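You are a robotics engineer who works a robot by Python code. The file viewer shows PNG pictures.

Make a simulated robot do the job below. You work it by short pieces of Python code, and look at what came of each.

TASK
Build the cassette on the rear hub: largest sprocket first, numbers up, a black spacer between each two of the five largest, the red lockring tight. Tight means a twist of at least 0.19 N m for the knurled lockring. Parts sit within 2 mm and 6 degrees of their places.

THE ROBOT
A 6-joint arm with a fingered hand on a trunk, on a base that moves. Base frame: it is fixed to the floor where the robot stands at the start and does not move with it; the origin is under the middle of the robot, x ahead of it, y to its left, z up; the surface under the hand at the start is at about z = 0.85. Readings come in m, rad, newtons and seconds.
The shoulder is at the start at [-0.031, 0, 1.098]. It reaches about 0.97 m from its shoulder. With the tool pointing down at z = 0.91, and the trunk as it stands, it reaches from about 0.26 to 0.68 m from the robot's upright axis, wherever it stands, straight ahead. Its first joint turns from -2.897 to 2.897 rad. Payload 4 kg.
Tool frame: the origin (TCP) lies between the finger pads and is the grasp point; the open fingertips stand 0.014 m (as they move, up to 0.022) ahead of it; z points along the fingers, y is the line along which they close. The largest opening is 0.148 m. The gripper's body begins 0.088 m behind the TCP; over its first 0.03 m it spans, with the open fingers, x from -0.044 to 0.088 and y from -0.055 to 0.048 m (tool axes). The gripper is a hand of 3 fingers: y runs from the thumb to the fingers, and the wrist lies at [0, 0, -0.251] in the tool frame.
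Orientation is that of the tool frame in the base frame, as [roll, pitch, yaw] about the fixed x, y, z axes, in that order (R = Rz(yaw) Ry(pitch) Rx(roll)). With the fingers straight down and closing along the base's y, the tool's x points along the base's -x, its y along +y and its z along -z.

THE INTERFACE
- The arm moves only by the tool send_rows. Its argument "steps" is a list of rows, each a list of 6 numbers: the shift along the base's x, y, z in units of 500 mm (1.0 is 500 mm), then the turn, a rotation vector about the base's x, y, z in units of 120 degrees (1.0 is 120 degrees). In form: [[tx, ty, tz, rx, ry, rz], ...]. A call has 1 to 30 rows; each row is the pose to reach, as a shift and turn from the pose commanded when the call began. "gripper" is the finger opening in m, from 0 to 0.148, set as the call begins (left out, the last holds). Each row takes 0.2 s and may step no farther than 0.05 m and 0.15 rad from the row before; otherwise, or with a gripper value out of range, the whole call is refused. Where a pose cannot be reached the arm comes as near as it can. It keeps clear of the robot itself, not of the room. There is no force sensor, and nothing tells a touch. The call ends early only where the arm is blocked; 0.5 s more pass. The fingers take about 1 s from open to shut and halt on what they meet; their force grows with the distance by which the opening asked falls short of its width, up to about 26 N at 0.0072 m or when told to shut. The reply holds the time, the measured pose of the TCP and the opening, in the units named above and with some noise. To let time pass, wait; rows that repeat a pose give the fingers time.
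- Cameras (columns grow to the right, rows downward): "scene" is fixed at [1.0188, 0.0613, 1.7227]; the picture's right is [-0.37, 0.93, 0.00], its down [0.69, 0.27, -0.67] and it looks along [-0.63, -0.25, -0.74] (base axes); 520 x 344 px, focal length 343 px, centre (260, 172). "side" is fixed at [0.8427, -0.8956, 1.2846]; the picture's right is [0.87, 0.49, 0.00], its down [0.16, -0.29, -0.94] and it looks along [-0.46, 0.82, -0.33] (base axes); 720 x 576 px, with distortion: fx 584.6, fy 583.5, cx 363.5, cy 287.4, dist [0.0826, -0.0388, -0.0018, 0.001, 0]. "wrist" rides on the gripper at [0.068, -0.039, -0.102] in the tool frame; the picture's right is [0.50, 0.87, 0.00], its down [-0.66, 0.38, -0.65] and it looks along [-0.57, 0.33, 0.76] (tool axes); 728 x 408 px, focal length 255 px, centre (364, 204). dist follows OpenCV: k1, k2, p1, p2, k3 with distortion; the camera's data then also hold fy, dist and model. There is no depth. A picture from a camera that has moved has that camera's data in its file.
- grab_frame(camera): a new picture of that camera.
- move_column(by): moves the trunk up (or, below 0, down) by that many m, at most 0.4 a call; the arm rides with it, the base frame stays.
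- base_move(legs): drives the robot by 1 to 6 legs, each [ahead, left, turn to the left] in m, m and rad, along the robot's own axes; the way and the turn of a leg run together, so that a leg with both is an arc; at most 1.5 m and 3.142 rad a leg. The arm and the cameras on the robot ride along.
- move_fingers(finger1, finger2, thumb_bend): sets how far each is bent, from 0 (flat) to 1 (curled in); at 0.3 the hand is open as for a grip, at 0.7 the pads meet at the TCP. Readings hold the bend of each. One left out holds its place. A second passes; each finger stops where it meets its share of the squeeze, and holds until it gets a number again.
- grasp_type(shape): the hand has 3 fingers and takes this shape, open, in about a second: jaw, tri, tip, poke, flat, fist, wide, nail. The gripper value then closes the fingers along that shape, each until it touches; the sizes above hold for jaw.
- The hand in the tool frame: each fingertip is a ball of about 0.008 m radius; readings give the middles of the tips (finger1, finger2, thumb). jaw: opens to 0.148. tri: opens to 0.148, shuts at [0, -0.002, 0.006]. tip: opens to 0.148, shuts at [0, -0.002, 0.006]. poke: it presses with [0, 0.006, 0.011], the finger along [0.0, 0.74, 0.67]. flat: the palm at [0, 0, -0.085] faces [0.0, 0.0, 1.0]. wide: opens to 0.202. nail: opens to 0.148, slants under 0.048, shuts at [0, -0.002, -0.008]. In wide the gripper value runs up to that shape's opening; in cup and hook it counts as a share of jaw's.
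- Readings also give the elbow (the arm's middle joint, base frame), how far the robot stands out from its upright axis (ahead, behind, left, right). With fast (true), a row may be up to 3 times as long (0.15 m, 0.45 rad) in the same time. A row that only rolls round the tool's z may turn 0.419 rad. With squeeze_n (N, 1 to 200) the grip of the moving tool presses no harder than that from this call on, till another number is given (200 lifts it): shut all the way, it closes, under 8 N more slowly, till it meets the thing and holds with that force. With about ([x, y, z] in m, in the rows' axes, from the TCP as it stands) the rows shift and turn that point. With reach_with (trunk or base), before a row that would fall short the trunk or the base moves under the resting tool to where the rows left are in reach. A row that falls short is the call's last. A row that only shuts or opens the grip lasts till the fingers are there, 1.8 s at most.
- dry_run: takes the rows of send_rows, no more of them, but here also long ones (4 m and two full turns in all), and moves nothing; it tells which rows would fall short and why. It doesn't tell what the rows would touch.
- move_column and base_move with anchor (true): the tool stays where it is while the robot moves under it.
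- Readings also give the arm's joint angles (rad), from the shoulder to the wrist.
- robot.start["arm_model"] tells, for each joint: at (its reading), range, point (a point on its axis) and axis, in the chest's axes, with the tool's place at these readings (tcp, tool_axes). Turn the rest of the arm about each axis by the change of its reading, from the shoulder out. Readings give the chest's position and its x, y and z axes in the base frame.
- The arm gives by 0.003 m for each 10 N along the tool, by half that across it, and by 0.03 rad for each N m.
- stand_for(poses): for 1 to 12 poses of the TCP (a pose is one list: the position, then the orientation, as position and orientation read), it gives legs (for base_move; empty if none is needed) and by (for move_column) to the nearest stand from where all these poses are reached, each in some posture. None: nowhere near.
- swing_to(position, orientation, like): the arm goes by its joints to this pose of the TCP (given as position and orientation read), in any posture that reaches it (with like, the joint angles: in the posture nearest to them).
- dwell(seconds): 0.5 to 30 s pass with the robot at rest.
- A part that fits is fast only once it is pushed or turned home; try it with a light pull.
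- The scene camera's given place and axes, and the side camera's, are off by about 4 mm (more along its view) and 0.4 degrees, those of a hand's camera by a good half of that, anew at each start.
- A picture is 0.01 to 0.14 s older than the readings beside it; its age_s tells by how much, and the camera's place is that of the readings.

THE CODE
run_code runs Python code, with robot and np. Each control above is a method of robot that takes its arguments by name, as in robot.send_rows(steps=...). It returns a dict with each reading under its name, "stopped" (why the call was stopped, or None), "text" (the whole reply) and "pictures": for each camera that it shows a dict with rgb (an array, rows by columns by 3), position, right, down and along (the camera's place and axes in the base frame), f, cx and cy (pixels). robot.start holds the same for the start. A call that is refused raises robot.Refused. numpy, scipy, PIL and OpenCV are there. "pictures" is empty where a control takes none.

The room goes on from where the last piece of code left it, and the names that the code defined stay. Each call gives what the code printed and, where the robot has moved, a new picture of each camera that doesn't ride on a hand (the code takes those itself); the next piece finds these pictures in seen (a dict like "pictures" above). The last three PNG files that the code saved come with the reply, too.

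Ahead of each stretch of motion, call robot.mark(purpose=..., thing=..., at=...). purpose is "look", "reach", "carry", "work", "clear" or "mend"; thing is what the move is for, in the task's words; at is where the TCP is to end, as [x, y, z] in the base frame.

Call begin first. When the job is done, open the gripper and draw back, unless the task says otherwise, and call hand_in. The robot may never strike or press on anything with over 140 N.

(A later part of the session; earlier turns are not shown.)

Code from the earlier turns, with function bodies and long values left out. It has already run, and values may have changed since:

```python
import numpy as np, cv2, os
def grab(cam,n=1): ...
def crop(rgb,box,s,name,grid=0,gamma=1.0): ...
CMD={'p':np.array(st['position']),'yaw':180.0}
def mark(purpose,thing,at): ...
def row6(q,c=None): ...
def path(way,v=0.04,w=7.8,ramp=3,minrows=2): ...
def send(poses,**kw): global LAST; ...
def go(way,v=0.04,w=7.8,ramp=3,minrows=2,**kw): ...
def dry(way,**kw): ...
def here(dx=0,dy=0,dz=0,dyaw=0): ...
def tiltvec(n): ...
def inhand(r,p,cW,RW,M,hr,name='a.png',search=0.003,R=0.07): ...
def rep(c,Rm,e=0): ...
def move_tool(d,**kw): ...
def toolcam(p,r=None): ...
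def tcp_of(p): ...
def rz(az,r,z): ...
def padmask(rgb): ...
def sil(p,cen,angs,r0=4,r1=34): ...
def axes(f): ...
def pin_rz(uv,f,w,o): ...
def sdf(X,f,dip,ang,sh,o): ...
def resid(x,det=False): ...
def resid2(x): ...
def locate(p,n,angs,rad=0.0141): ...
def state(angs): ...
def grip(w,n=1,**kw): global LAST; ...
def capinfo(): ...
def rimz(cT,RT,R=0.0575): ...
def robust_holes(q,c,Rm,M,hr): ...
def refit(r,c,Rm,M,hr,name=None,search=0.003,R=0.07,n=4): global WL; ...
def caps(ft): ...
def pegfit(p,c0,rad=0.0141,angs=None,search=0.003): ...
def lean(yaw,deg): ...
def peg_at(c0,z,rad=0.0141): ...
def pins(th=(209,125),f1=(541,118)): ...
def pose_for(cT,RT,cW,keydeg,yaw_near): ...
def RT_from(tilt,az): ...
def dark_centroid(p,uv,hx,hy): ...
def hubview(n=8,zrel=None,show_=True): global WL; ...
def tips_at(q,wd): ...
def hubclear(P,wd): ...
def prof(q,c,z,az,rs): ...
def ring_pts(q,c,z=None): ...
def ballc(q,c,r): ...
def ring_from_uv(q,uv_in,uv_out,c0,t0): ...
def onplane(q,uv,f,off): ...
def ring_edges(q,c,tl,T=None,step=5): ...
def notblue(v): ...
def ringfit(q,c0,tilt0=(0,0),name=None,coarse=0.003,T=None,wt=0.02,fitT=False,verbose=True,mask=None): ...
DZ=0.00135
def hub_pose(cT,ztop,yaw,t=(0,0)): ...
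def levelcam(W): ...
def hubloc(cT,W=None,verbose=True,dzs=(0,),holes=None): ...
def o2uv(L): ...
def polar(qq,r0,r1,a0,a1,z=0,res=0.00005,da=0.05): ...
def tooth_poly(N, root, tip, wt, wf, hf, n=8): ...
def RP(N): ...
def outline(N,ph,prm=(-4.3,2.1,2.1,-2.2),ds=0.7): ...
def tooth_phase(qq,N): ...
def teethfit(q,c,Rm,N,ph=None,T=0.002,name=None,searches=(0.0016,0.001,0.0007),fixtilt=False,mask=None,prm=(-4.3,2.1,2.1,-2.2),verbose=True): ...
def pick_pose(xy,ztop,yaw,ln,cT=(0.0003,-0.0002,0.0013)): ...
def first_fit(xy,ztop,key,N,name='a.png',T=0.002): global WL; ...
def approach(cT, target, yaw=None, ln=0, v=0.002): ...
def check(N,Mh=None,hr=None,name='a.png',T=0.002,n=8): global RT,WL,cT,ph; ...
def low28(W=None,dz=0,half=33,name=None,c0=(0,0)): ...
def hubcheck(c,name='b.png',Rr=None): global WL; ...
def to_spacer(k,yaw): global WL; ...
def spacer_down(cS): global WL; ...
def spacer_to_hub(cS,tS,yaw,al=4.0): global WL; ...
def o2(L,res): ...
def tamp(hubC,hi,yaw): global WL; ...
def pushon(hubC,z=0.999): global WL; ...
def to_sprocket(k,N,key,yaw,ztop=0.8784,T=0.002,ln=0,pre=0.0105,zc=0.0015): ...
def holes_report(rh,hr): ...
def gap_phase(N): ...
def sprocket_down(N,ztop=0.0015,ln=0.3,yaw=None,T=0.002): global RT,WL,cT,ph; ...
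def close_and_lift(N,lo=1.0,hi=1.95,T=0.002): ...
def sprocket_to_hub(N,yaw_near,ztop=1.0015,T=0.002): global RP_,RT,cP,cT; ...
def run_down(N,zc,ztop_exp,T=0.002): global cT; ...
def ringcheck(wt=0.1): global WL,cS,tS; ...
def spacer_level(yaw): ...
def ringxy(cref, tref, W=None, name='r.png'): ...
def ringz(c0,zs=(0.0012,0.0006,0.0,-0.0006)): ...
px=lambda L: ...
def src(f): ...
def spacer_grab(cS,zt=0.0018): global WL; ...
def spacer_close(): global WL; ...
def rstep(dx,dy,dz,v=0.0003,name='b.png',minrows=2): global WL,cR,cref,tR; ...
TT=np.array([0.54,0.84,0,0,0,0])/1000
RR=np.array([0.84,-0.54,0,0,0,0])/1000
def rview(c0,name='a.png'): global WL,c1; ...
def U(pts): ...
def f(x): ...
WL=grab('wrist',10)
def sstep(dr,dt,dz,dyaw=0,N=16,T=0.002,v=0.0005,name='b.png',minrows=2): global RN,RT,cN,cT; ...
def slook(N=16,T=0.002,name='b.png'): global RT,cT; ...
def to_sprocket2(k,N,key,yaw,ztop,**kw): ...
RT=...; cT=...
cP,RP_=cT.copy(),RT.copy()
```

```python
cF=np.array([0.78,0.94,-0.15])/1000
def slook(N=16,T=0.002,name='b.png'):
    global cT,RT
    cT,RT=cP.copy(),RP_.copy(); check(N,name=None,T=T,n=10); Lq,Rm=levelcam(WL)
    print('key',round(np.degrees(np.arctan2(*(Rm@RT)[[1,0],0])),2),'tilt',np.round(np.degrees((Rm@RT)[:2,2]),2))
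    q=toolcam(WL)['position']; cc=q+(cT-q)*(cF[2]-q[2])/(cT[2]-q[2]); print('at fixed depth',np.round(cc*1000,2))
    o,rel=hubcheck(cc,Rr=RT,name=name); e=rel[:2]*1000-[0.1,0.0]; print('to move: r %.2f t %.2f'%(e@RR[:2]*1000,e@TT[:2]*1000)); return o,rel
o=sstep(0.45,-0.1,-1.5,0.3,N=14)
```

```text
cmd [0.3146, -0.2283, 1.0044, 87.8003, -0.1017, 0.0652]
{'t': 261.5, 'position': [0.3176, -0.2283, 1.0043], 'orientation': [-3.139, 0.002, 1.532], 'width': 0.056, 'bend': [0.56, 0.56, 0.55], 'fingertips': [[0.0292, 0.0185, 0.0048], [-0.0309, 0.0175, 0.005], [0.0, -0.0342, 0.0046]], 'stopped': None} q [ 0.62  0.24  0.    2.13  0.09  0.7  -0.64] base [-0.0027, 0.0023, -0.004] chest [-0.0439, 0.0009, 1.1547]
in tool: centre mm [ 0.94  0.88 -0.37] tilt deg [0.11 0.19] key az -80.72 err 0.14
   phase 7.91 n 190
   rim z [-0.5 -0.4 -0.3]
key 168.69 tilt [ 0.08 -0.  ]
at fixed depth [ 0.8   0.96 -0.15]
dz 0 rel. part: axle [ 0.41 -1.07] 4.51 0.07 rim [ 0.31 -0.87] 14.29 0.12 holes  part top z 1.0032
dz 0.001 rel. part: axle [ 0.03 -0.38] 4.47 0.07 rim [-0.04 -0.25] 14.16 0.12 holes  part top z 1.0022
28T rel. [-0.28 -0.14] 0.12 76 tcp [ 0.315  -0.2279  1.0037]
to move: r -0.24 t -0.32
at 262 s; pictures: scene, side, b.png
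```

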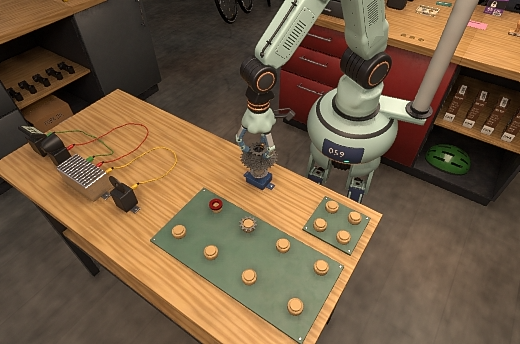

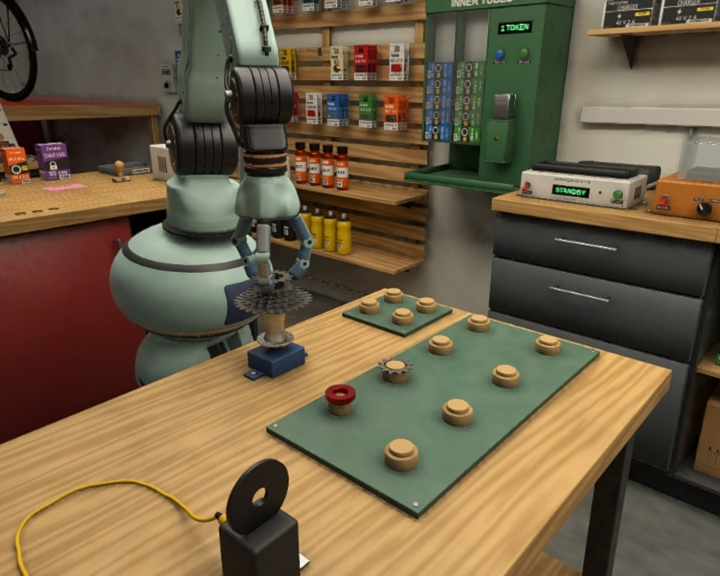

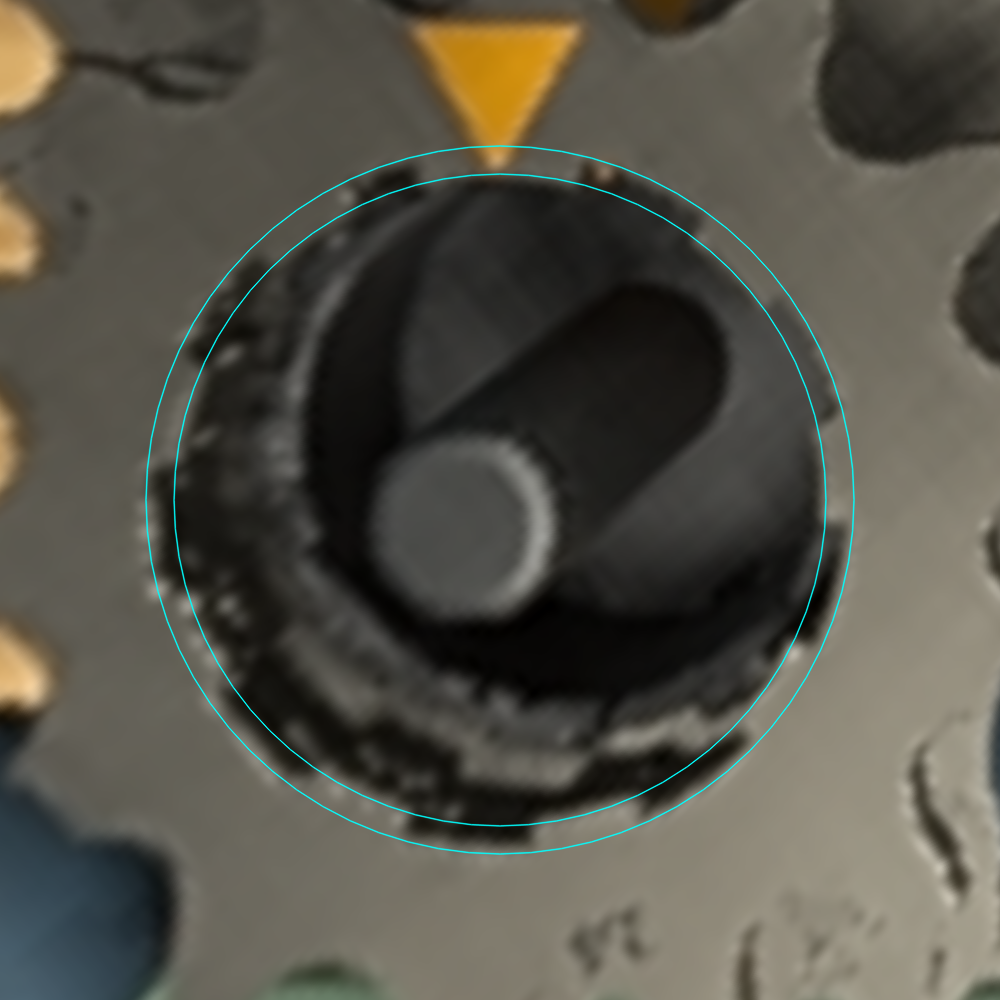

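```python
o=sstep(0.0,-0.1,-1.7,-0.2,N=14,v=0.0006)
```

```text
cmd [0.3145, -0.2284, 1.0027, 87.6003, -0.1017, 0.0652]
{'t': 262.2, 'position': [0.3159, -0.2281, 1.0035], 'orientation': [-3.139, 0.002, 1.532], 'width': 0.056, 'bend': [0.56, 0.56, 0.55], 'fingertips': [[0.0292, 0.0185, 0.0048], [-0.0309, 0.0175, 0.005], [0.0, -0.0342, 0.0046]], 'stopped': None} q [ 0.62  0.24  0.    2.13  0.09  0.7  -0.64] base [-0.0027, 0.0023, -0.004] chest [-0.044, 0.0009, 1.1547]
in tool: centre mm [ 1.13  0.75 -0.69] tilt deg [ 0.33 -0.15] key az -80.72 err 0.15
   phase 7.92 n 193
   rim z [-0.8 -0.5 -0.8]
key 168.62 tilt [ 0.29 -0.2 ]
at fixed depth [ 0.78  0.97 -0.15]
dz 0 rel. part: axle [ 0.09 -0.73] 4.56 0.1 rim [ 0.16 -0.5 ] 14.33 0.12 holes  part top z 1.0015
dz 0.001 rel. part: axle [-0.3  -0.04] 4.52 0.1 rim [-0.19  0.14] 14.19 0.12 holes  part top z 1.0005
28T rel. [-0.17 -0.05] 0.12 74 tcp [ 0.3181 -0.228   1.0016]
to move: r -0.21 t -0.19
at 262 s; pictures: scene, side, b.png
```

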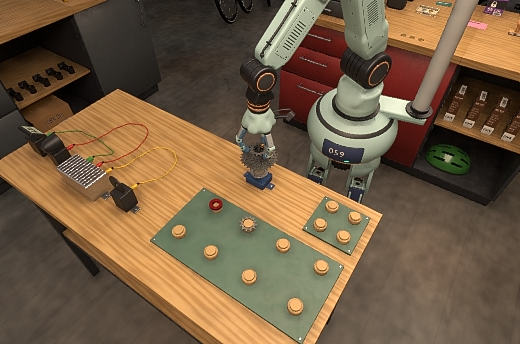

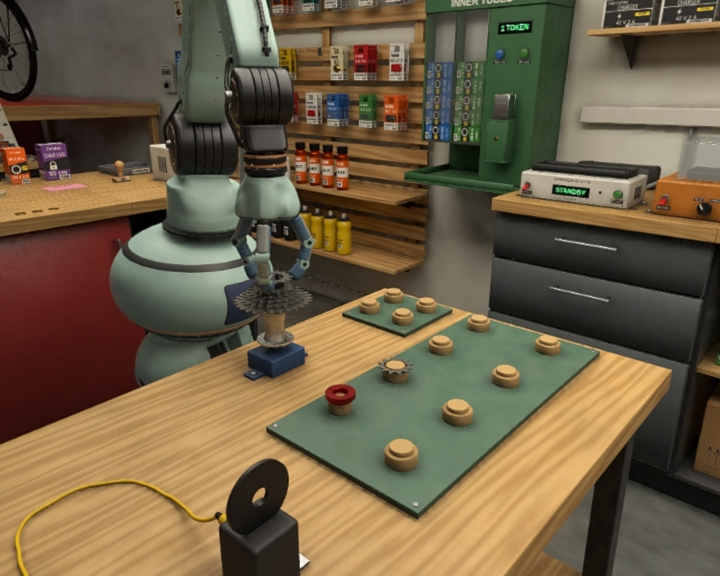

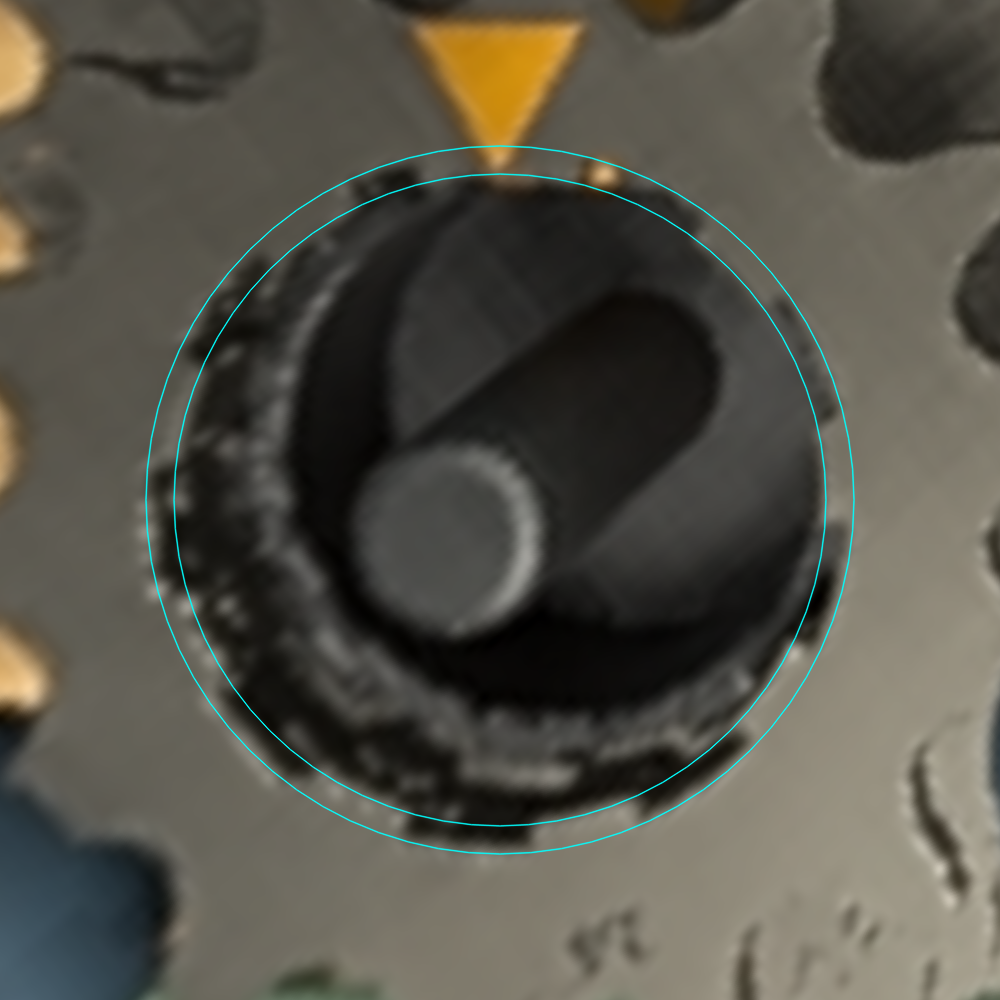

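```python
o=sstep(-0.05,-0.05,-2.2,-0.1,N=14,v=0.0006)
D=grab('side',10); crop(D['rgb'],(235,255,315,315),12,'d.png',10,0.7)
```

```text
cmd [0.3145, -0.2284, 1.0005, 87.5003, -0.1017, 0.0652]
{'t': 263.1, 'position': [0.3156, -0.2297, 1.0011], 'orientation': [-3.139, 0.002, 1.532], 'width': 0.056, 'bend': [0.56, 0.56, 0.55], 'fingertips': [[0.0292, 0.0185, 0.0048], [-0.0309, 0.0175, 0.005], [0.0, -0.0342, 0.0046]], 'stopped': None} q [ 0.62  0.24  0.    2.13  0.09  0.69 -0.64] base [-0.0027, 0.0023, -0.004] chest [-0.044, 0.0009, 1.1547]
in tool: centre mm [ 0.75  0.9  -0.37] tilt deg [ 0.28 -0.19] key az -80.73 err 0.16
   phase 7.59 n 177
   rim z [-0.4 -0.2 -0.5]
key 168.25 tilt [ 0.44 -0.28]
at fixed depth [ 0.61  0.99 -0.15]
dz 0 rel. part: axle [ 0.25 -0.65] 4.53 0.12 rim [ 0.22 -0.29] 14.36 0.08 holes  part top z 0.9993
dz 0.001 rel. part: axle [-0.14  0.06] 4.48 0.12 rim [-0.14  0.35] 14.23 0.08 holes  part top z 0.9983
28T rel. [-0.08  0.07] 0.1 72 tcp [ 0.3156 -0.2283  0.9997]
to move: r -0.19 t -0.04
at 263 s; pictures: scene, side, b.png, d.png
```

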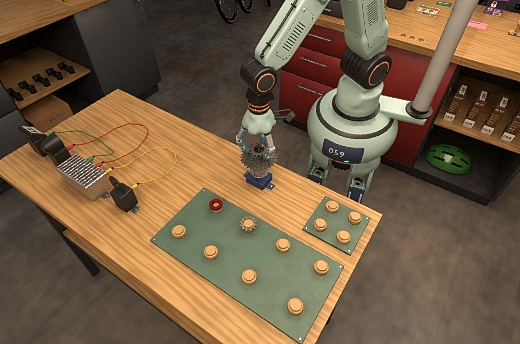

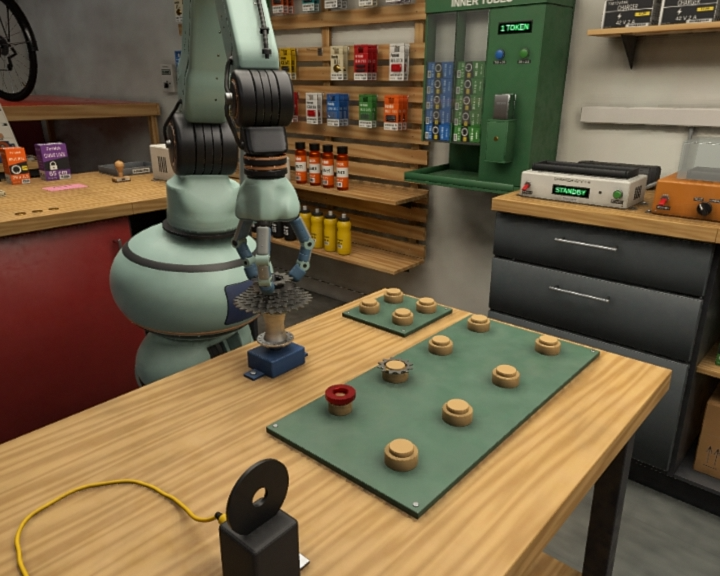

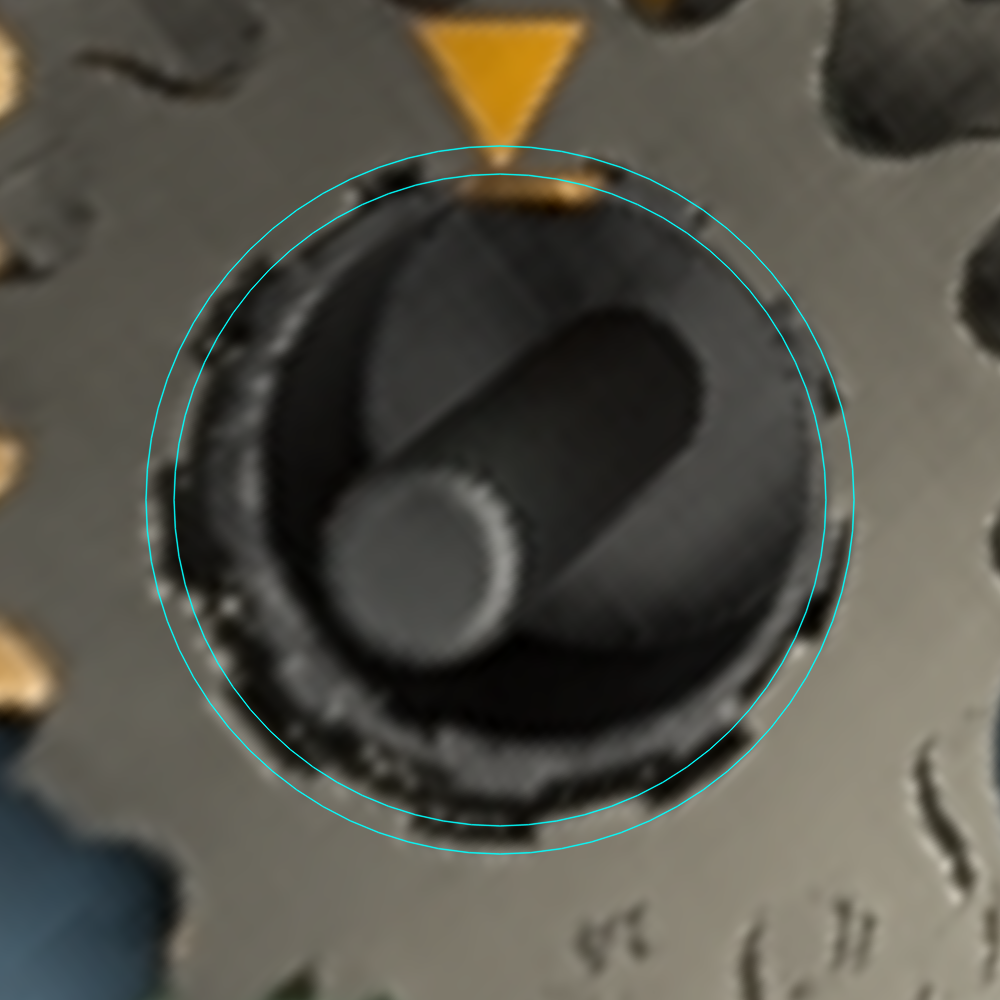

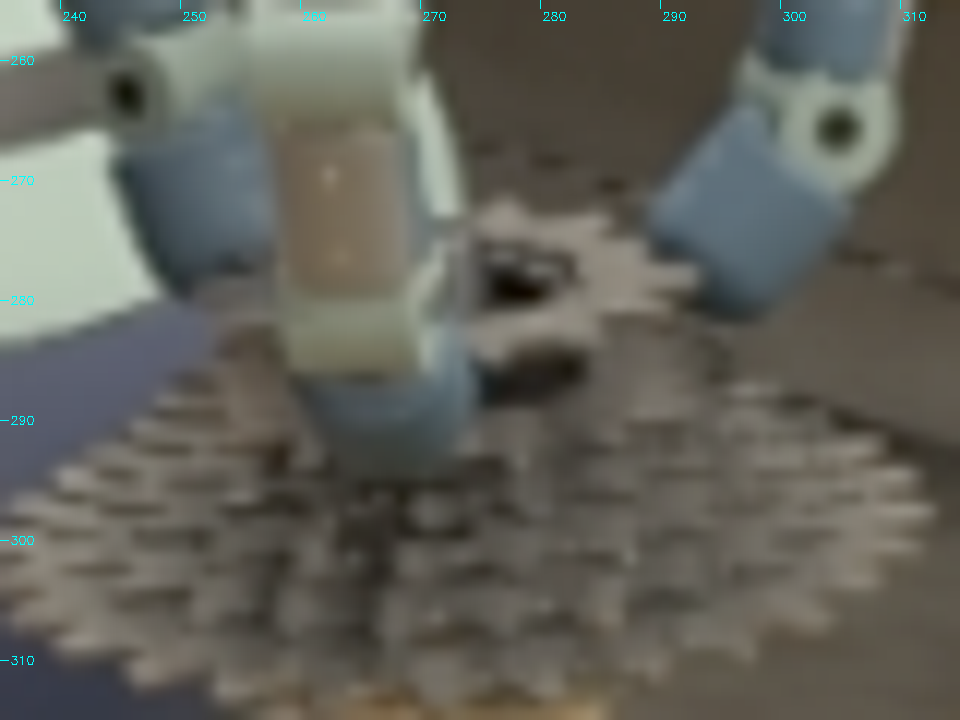

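```python
o=sstep(-0.05,0,-1.5,0,N=14,v=0.0008,name=None)
mark('clear','14T sprocket',here(dz=0.05)); grip(round(2*RP(14)+0.011,4))
cT=np.r_[cF[:2],CMD['p'][2]-DZ-0.001-0.991]; check(14)
Lq,Rm=levelcam(WL); print('top z',round((Rm@cT)[2]+CMD['p'][2]-DZ,4),'tilt',np.round(np.degrees((Rm@RT)[:2,2]),2),'key',round(np.degrees(np.arctan2(*(Rm@RT)[[1,0],0])),2)); o=hubcheck(cT,name=None)
D=grab('side',10); crop(D['rgb'],(235,255,315,315),12,'d.png',10,0.7)
```

```text
cmd [0.3144, -0.2283, 0.999, 87.5003, -0.1017, 0.0652]
{'t': 264.0, 'position': [0.3156, -0.2285, 0.9993], 'orientation': [-3.139, 0.002, 1.532], 'width': 0.0545, 'bend': [0.57, 0.57, 0.55], 'fingertips': [[0.0295, 0.0167, 0.005], [-0.0288, 0.0146, 0.0056], [0.0002, -0.0317, 0.0041]], 'stopped': None} q [ 0.62  0.24  0.    2.13  0.09  0.68 -0.64] base [-0.0027, 0.0023, -0.004] chest [-0.0439, 0.0009, 1.1547]
in tool: centre mm [ 0.93  0.6  -0.52] tilt deg [ 0.47 -0.12] key az -80.72 err 0.15
   phase 7.42 n 154
   rim z [-0.7 -0.3 -0.6]
key 168.23 tilt [ 0.34 -0.44]
at fixed depth [ 0.68  0.75 -0.15]
dz 0 rel. part: axle [ 0.6  -0.95] 4.49 0.12 rim [ 0.6  -0.59] 14.41 0.11 holes  part top z 0.9978
dz 0.001 rel. part: axle [ 0.19 -0.23] 4.44 0.12 rim [0.23 0.06] 14.27 0.11 holes  part top z 0.9968
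28T rel. [ 0.06 -0.06] 0.1 73 tcp [ 0.3161 -0.2275  0.9976]
to move: r -0.01 t -0.07
{'t': 264.9, 'position': [0.3155, -0.2285, 0.9995], 'orientation': [-3.139, 0.002, 1.532], 'width': 0.0687, 'bend': [0.52, 0.51, 0.51], 'fingertips': [[0.0361, 0.0218, 0.0062], [-0.0364, 0.0211, 0.0063], [0.0, -0.0422, 0.0055]], 'stopped': None} q [ 0.62  0.24  0.    2.13  0.09  0.69 -0.64] base [-0.0027, 0.0023, -0.004] chest [-0.044, 0.0009, 1.1547]
in tool: centre mm [0.69 1.02 5.57] tilt deg [ 0.24 -0.05] key az -80.29 err 0.12
   phase 7.88 n 200
   rim z [5.5 5.7 5.5]
top z 0.9921 tilt [ 0.28 -0.2 ] key 168.26
dz 0 rel. part: axle [ 0.28 -0.98] 4.59 0.18 rim [ 0.37 -0.57] 14.37 0.12 holes  part top z 0.9921
dz 0.001 rel. part: axle [-0.12 -0.26] 4.54 0.18 rim [-0.    0.08] 14.23 0.12 holes  part top z 0.9911
28T rel. [-0.12 -0.11] 0.12 73 tcp [ 0.316  -0.2275  0.9978]
at 265 s; pictures: scene, side, a.png, d.png
```

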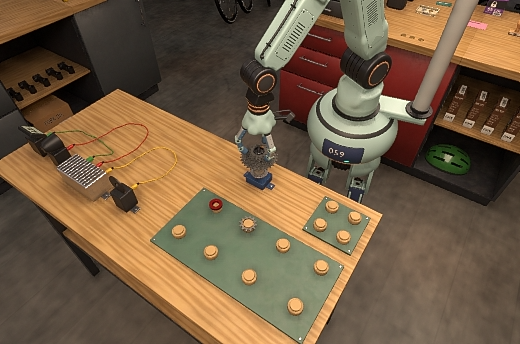

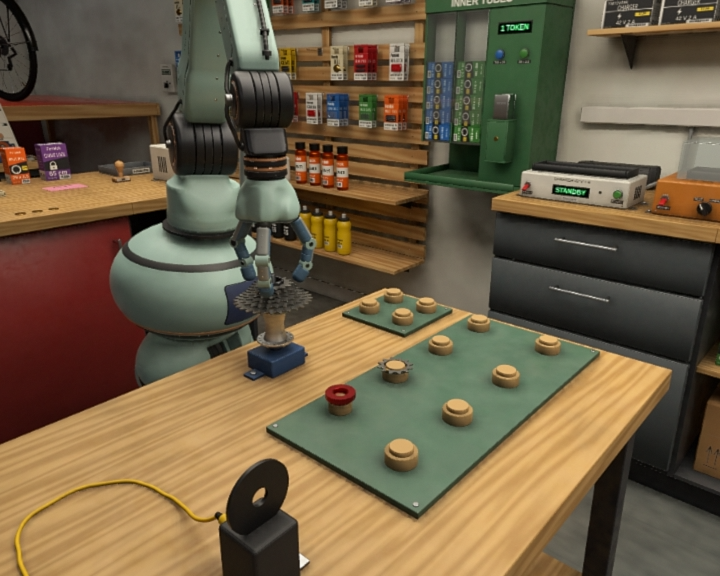

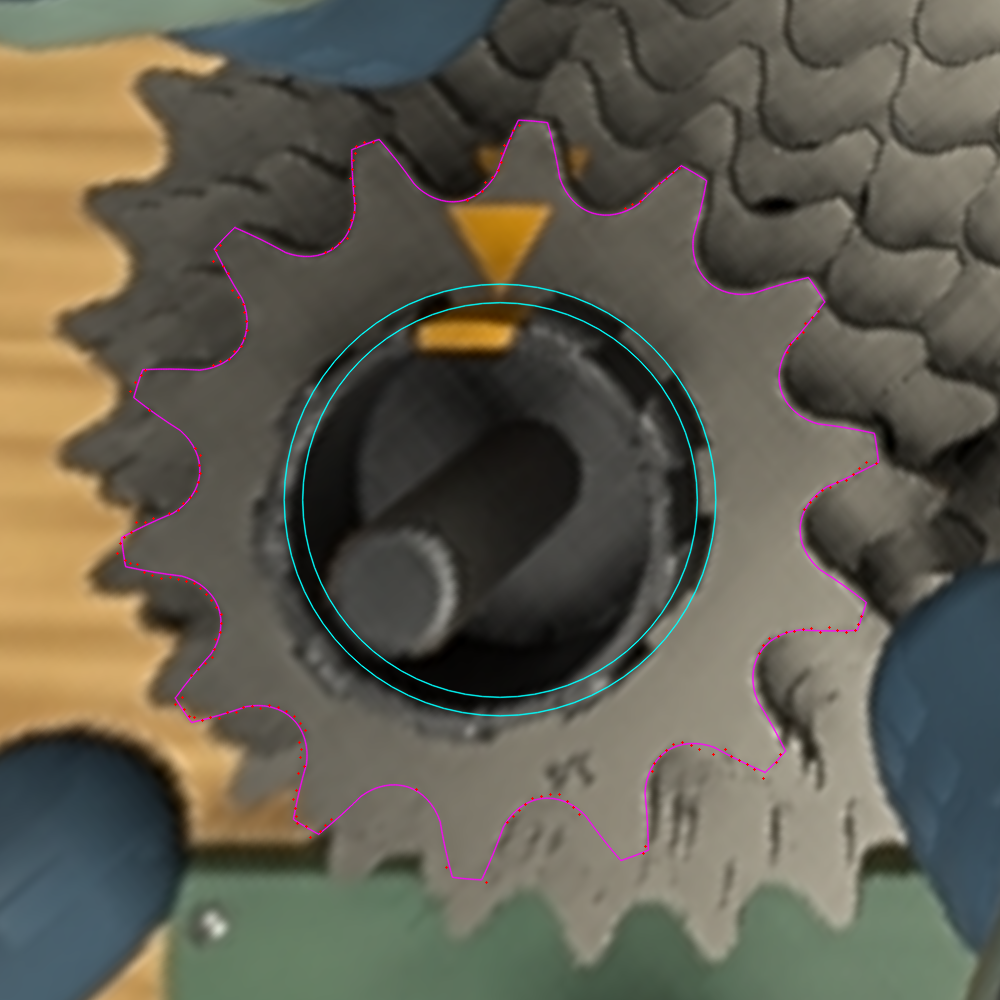

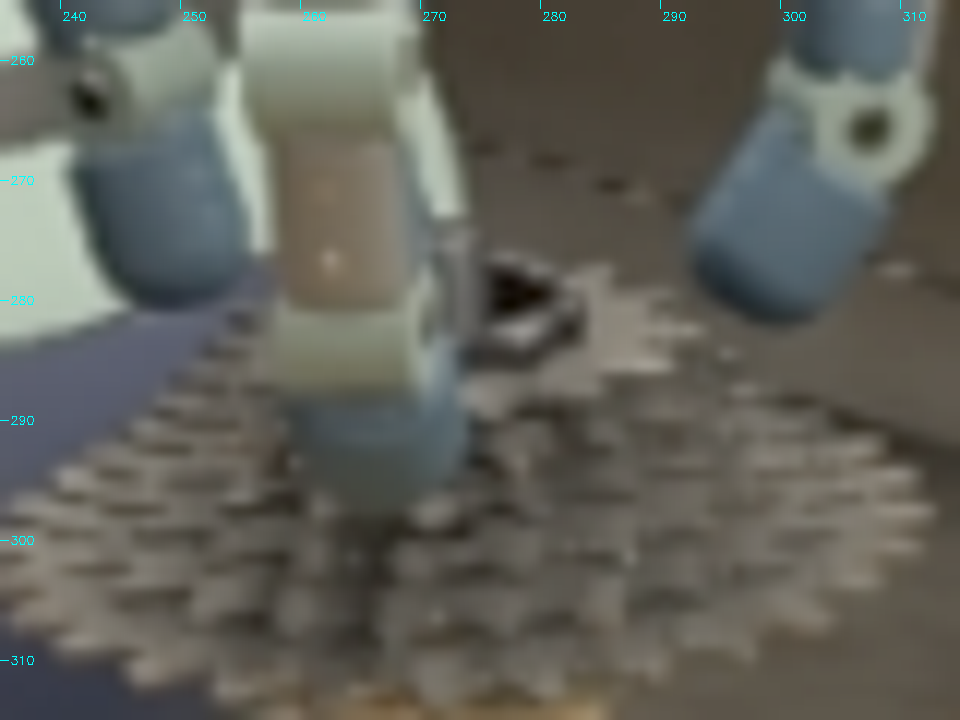

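```python
out=to_sprocket2('p12',12,251,251+gap_phase(12)-90,0.8814)
if out: cT,RT,ph=out
D=grab('side',10); crop(D['rgb'],(350,330,450,400),10,'d.png',10,0.7)
```

```text
15 every row is in reach 15.8
cmd [0.5035, -0.1867, 0.8892, 171.0, 0.0, 0.0]
{'t': 268.4, 'position': [0.5048, -0.1863, 0.8881], 'orientation': [3.141, 0.0, 2.98], 'width': 0.0685, 'bend': [0.52, 0.51, 0.51], 'fingertips': [[0.0361, 0.0218, 0.0062], [-0.0362, 0.0212, 0.0054], [0.0, -0.0422, 0.0055]], 'stopped': None} q [ 0.35  0.73  0.    1.62  0.06  0.7  -1.8 ] base [-0.0027, 0.0023, -0.004] chest [-0.044, 0.0009, 1.1547]
in tool: centre mm [ 0.29 -0.22  6.5 ] tilt deg [-0.04 -0.17] key az -80.35 err 0
in tool: centre mm [ 0.58 -0.13  5.97] tilt deg [ 0.09 -0.33] key az -80.35 err 0.11
   phase 13.76 n 200
at 268 s; pictures: scene, side, a.png, d.png
```

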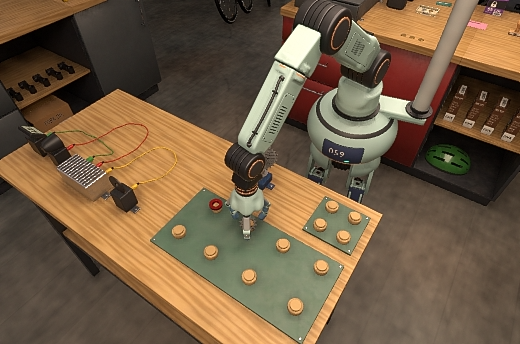

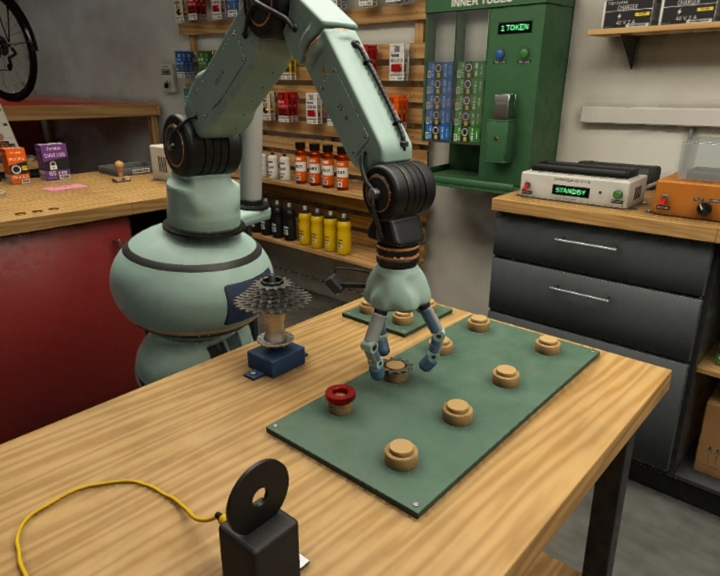

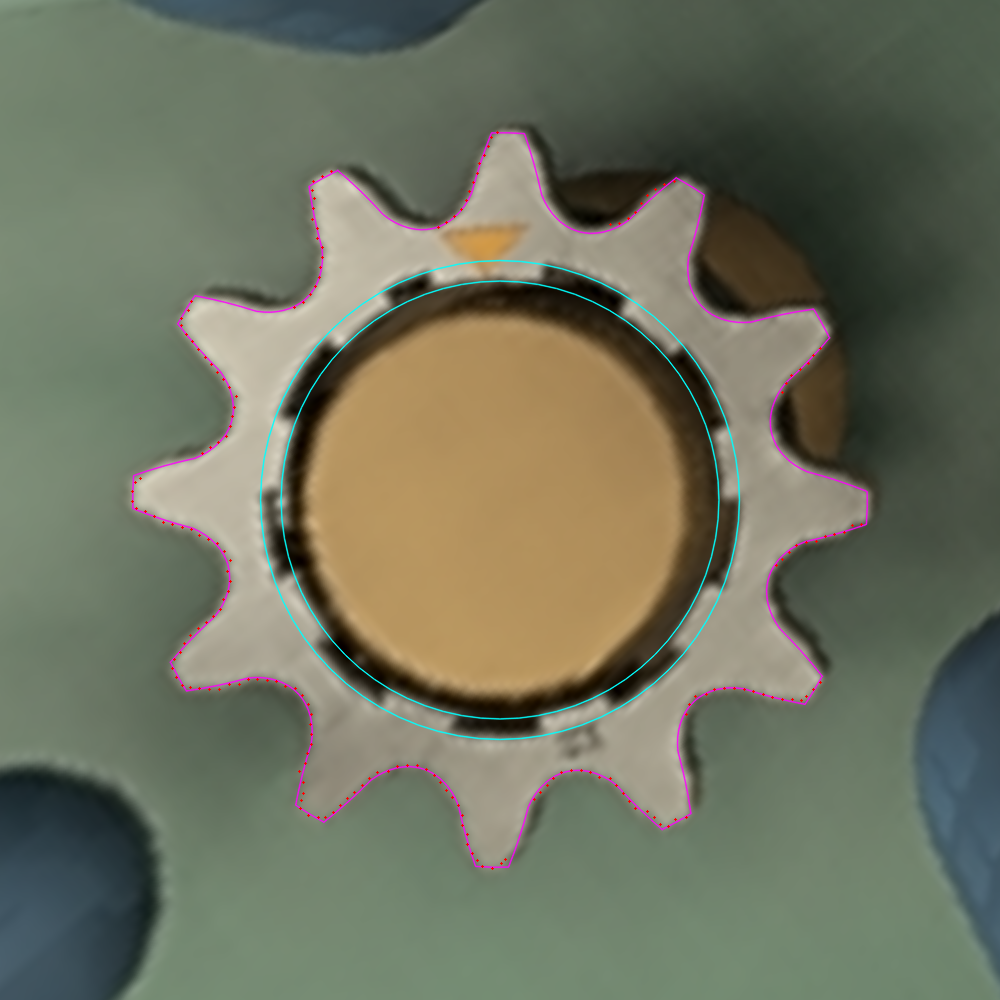

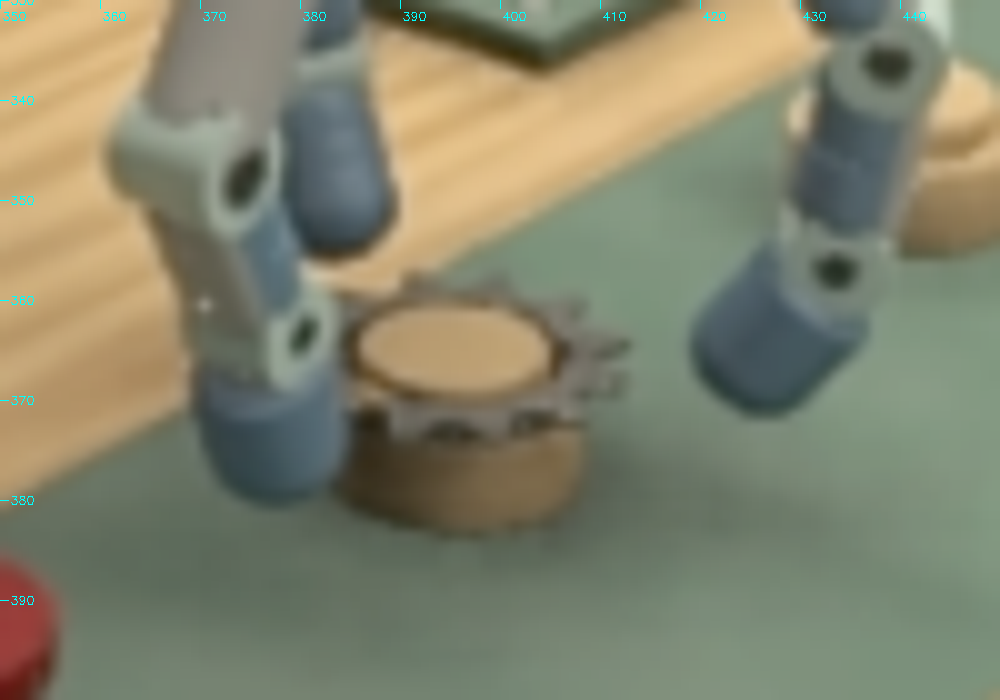

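```python
sprocket_down(12,ztop=0.0016)
```

```text
key -104.89 yaw 175.11
cmd [0.5032, -0.1865, 0.8849, 175.1095, 0.2989, -0.0256]
{'t': 269.6, 'position': [0.5048, -0.1879, 0.8856], 'orientation': [3.139, 0.0, 3.057], 'width': 0.0685, 'bend': [0.52, 0.51, 0.51], 'fingertips': [[0.0361, 0.0218, 0.0062], [-0.0362, 0.0212, 0.0054], [0.0, -0.0422, 0.0055]], 'stopped': None} q [ 0.35  0.74  0.    1.61  0.06  0.7  -1.87] base [-0.0027, 0.0023, -0.004] chest [-0.0439, 0.0009, 1.1547]
in tool: centre mm [ 0.96 -0.18  1.49] tilt deg [ 0.11 -0.25] key az -80.0 err 0.1
   phase 9.72 n 198
   rim z [1.5 1.6 1.4]
at 270 s; pictures: scene, side, a.png
```

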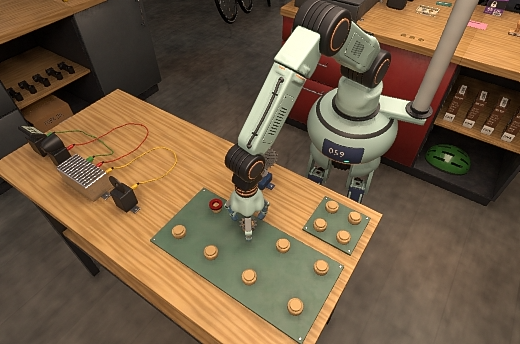

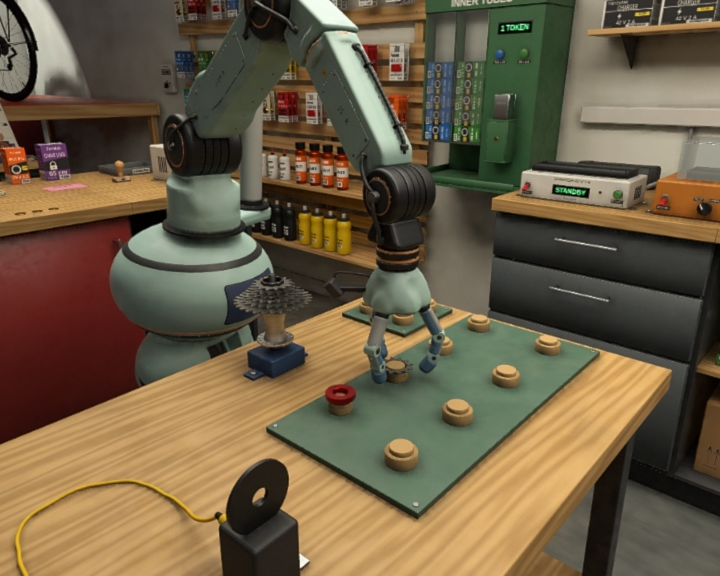

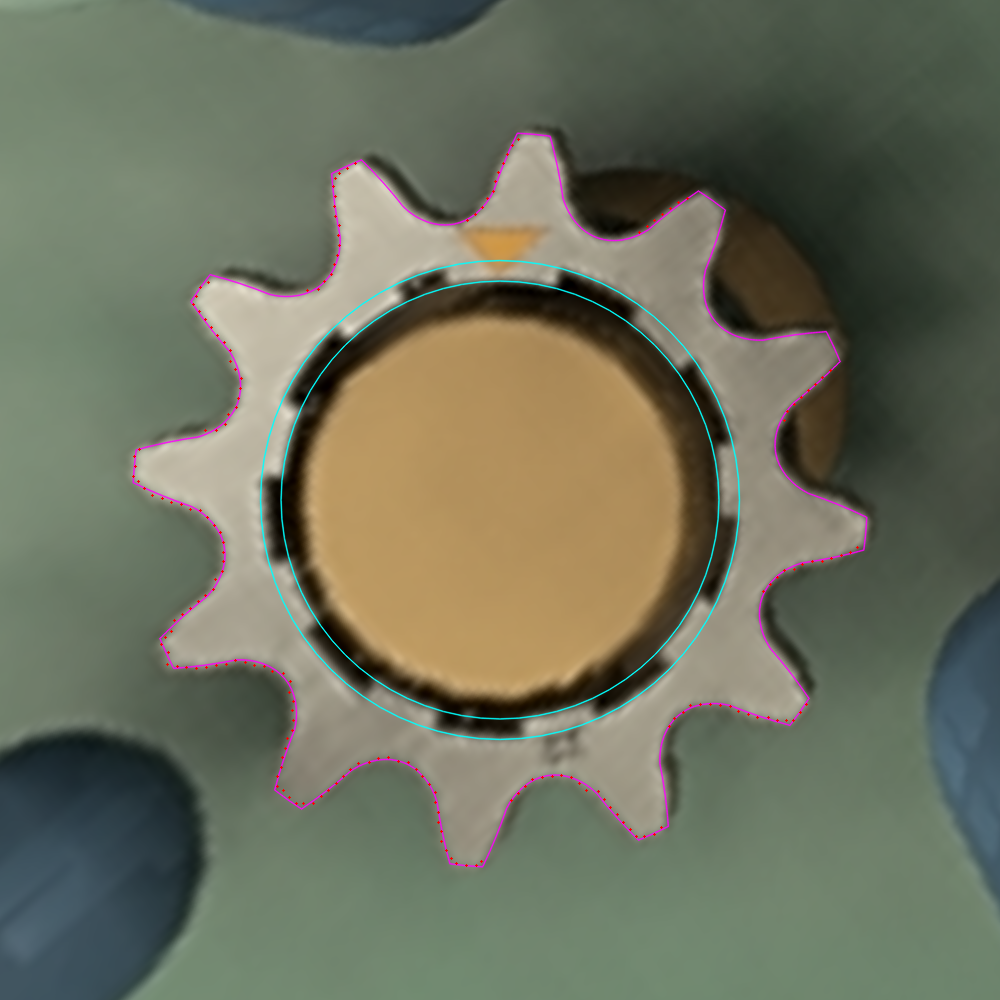

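```python
z=rimz(cT,RT,RP(12))
grip(round(2*RP(12)-0.009,4),squeeze_n=7); check(12); z2=rimz(cT,RT,RP(12))
if np.ptp(z2)<1.0 and z2.min()>-0.3:
    mark('carry','12T sprocket',[0.3153,-0.2279,1.004])
    go([here(dz=0.003)],v=0.001,minrows=4); check(12); WP=WL
```

```text
{'t': 270.7, 'position': [0.5047, -0.1878, 0.8855], 'orientation': [3.139, 0.0, 3.057], 'width': 0.0491, 'bend': [0.57, 0.57, 0.57], 'fingertips': [[0.028, 0.0171, 0.0055], [-0.0281, 0.0161, 0.0064], [0.0003, -0.0322, 0.005]], 'stopped': None} q [ 0.35  0.74  0.    1.61  0.06  0.7  -1.87] base [-0.0027, 0.0023, -0.004] chest [-0.044, 0.0009, 1.1547]
in tool: centre mm [0.68 0.18 1.04] tilt deg [ 0.27 -0.38] key az -79.72 err 0.1
   phase 10.01 n 171
   rim z [1.  1.2 0.9]
cmd [0.5032, -0.1865, 0.8879, 175.1095, 0.2989, -0.0256]
{'t': 272.0, 'position': [0.5049, -0.1867, 0.8863], 'orientation': [3.139, 0.0, 3.057], 'width': 0.0493, 'bend': [0.57, 0.57, 0.56], 'fingertips': [[0.0277, 0.0144, 0.0063], [-0.0281, 0.0161, 0.0064], [0.0003, -0.0322, 0.005]], 'stopped': None} q [ 0.35  0.73  0.    1.62  0.06  0.7  -1.87] base [-0.0027, 0.0023, -0.004] chest [-0.044, 0.0009, 1.1547]
in tool: centre mm [0.79 0.24 0.91] tilt deg [ 0.21 -0.62] key az -79.73 err 0.09
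   phase 10.39 n 157
   rim z [1.  1.1 0.6]
at 272 s; pictures: scene, side, a.png
```

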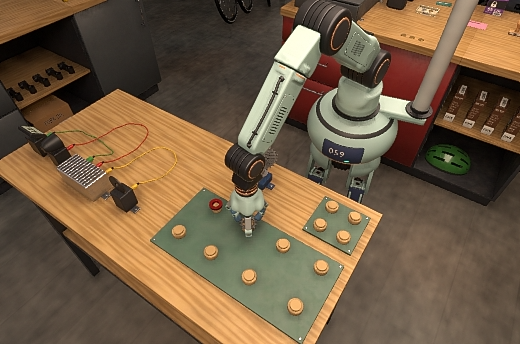

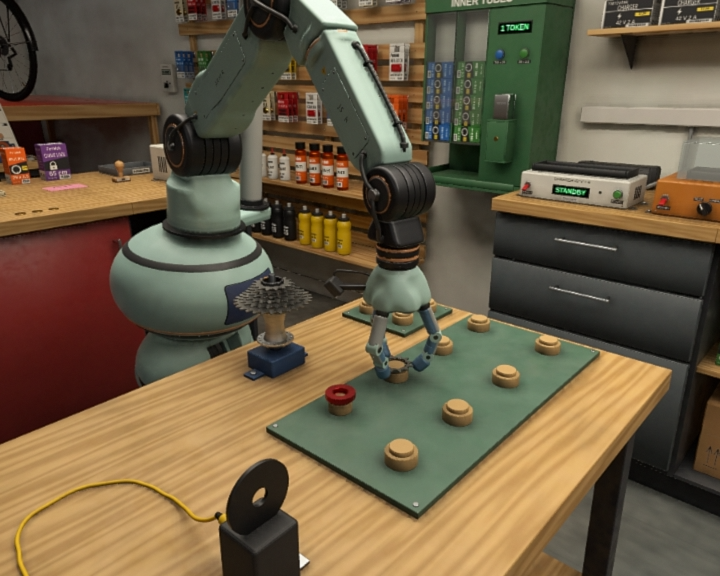

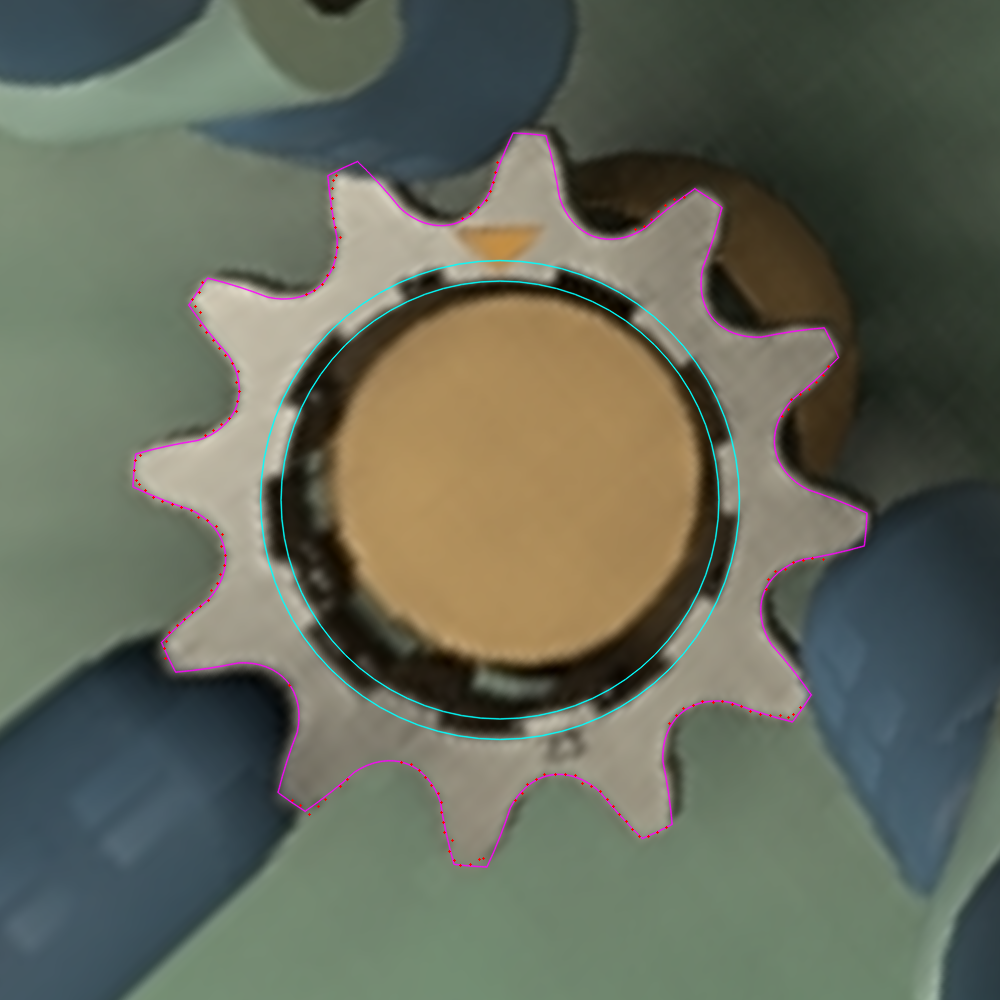

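```python
HO=np.array([0.3149,-0.2277]); cF=cT.copy(); o=sprocket_to_hub(12,88,ztop=1.0055)
o=slook(12)
```

```text
[ 0.3151 -0.2282  1.0078 88.1865 -0.2294 -0.6093]
17 every row is in reach
cmd [0.3151, -0.2282, 1.0078, 88.1865, -0.2294, -0.6093]
{'t': 275.9, 'position': [0.3182, -0.2279, 1.0091], 'orientation': [3.134, 0.008, 1.54], 'width': 0.0497, 'bend': [0.57, 0.57, 0.56], 'fingertips': [[0.0277, 0.0144, 0.0063], [-0.0279, 0.0149, 0.0058], [0.0003, -0.0322, 0.005]], 'stopped': None} q [ 0.62  0.22  0.    2.14  0.09  0.69 -0.65] base [-0.0027, 0.0023, -0.004] chest [-0.0441, 0.0009, 1.1547]
in tool: centre mm [0.9  0.04 0.67] tilt deg [ 0.33 -0.15] key az -80.11 err 0.18
   phase 9.86 n 144
   rim z [0.6 0.8 0.6]
key 168.53 tilt [0.27 0.27]
dz 0 rel. part: axle [ 0.38 -1.18] 4.51 0.1 rim [ 0.29 -1.04] 14.16 0.14 holes  part top z 1.0055
dz 0.001 rel. part: axle [-0.   -0.51] 4.47 0.1 rim [-0.06 -0.43] 14.04 0.14 holes  part top z 1.0045
28T rel. [ 0.1  -0.65] 0.12 75 tcp [ 0.3159 -0.2268  1.0076]
in tool: centre mm [ 1.07 -0.    0.48] tilt deg [ 0.44 -0.35] key az -80.11 err 0.17
   phase 9.83 n 141
   rim z [0.4 0.7 0.3]
key 168.36 tilt [0.   0.05]
at fixed depth [0.8  0.16 0.91]
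dz 0 rel. part: axle [ 0.46 -1.18] 4.51 0.11 rim [ 0.37 -1.06] 14.16 0.13 holes  part top z 1.0055
dz 0.001 rel. part: axle [ 0.08 -0.51] 4.46 0.11 rim [ 0.02 -0.44] 14.03 0.13 holes  part top z 1.0045
28T rel. [ 0.18 -0.66] 0.12 75 tcp [ 0.3159 -0.2268  1.0076]
to move: r 0.43 t -0.51
at 276 s; pictures: scene, side, a.png, b.png
```

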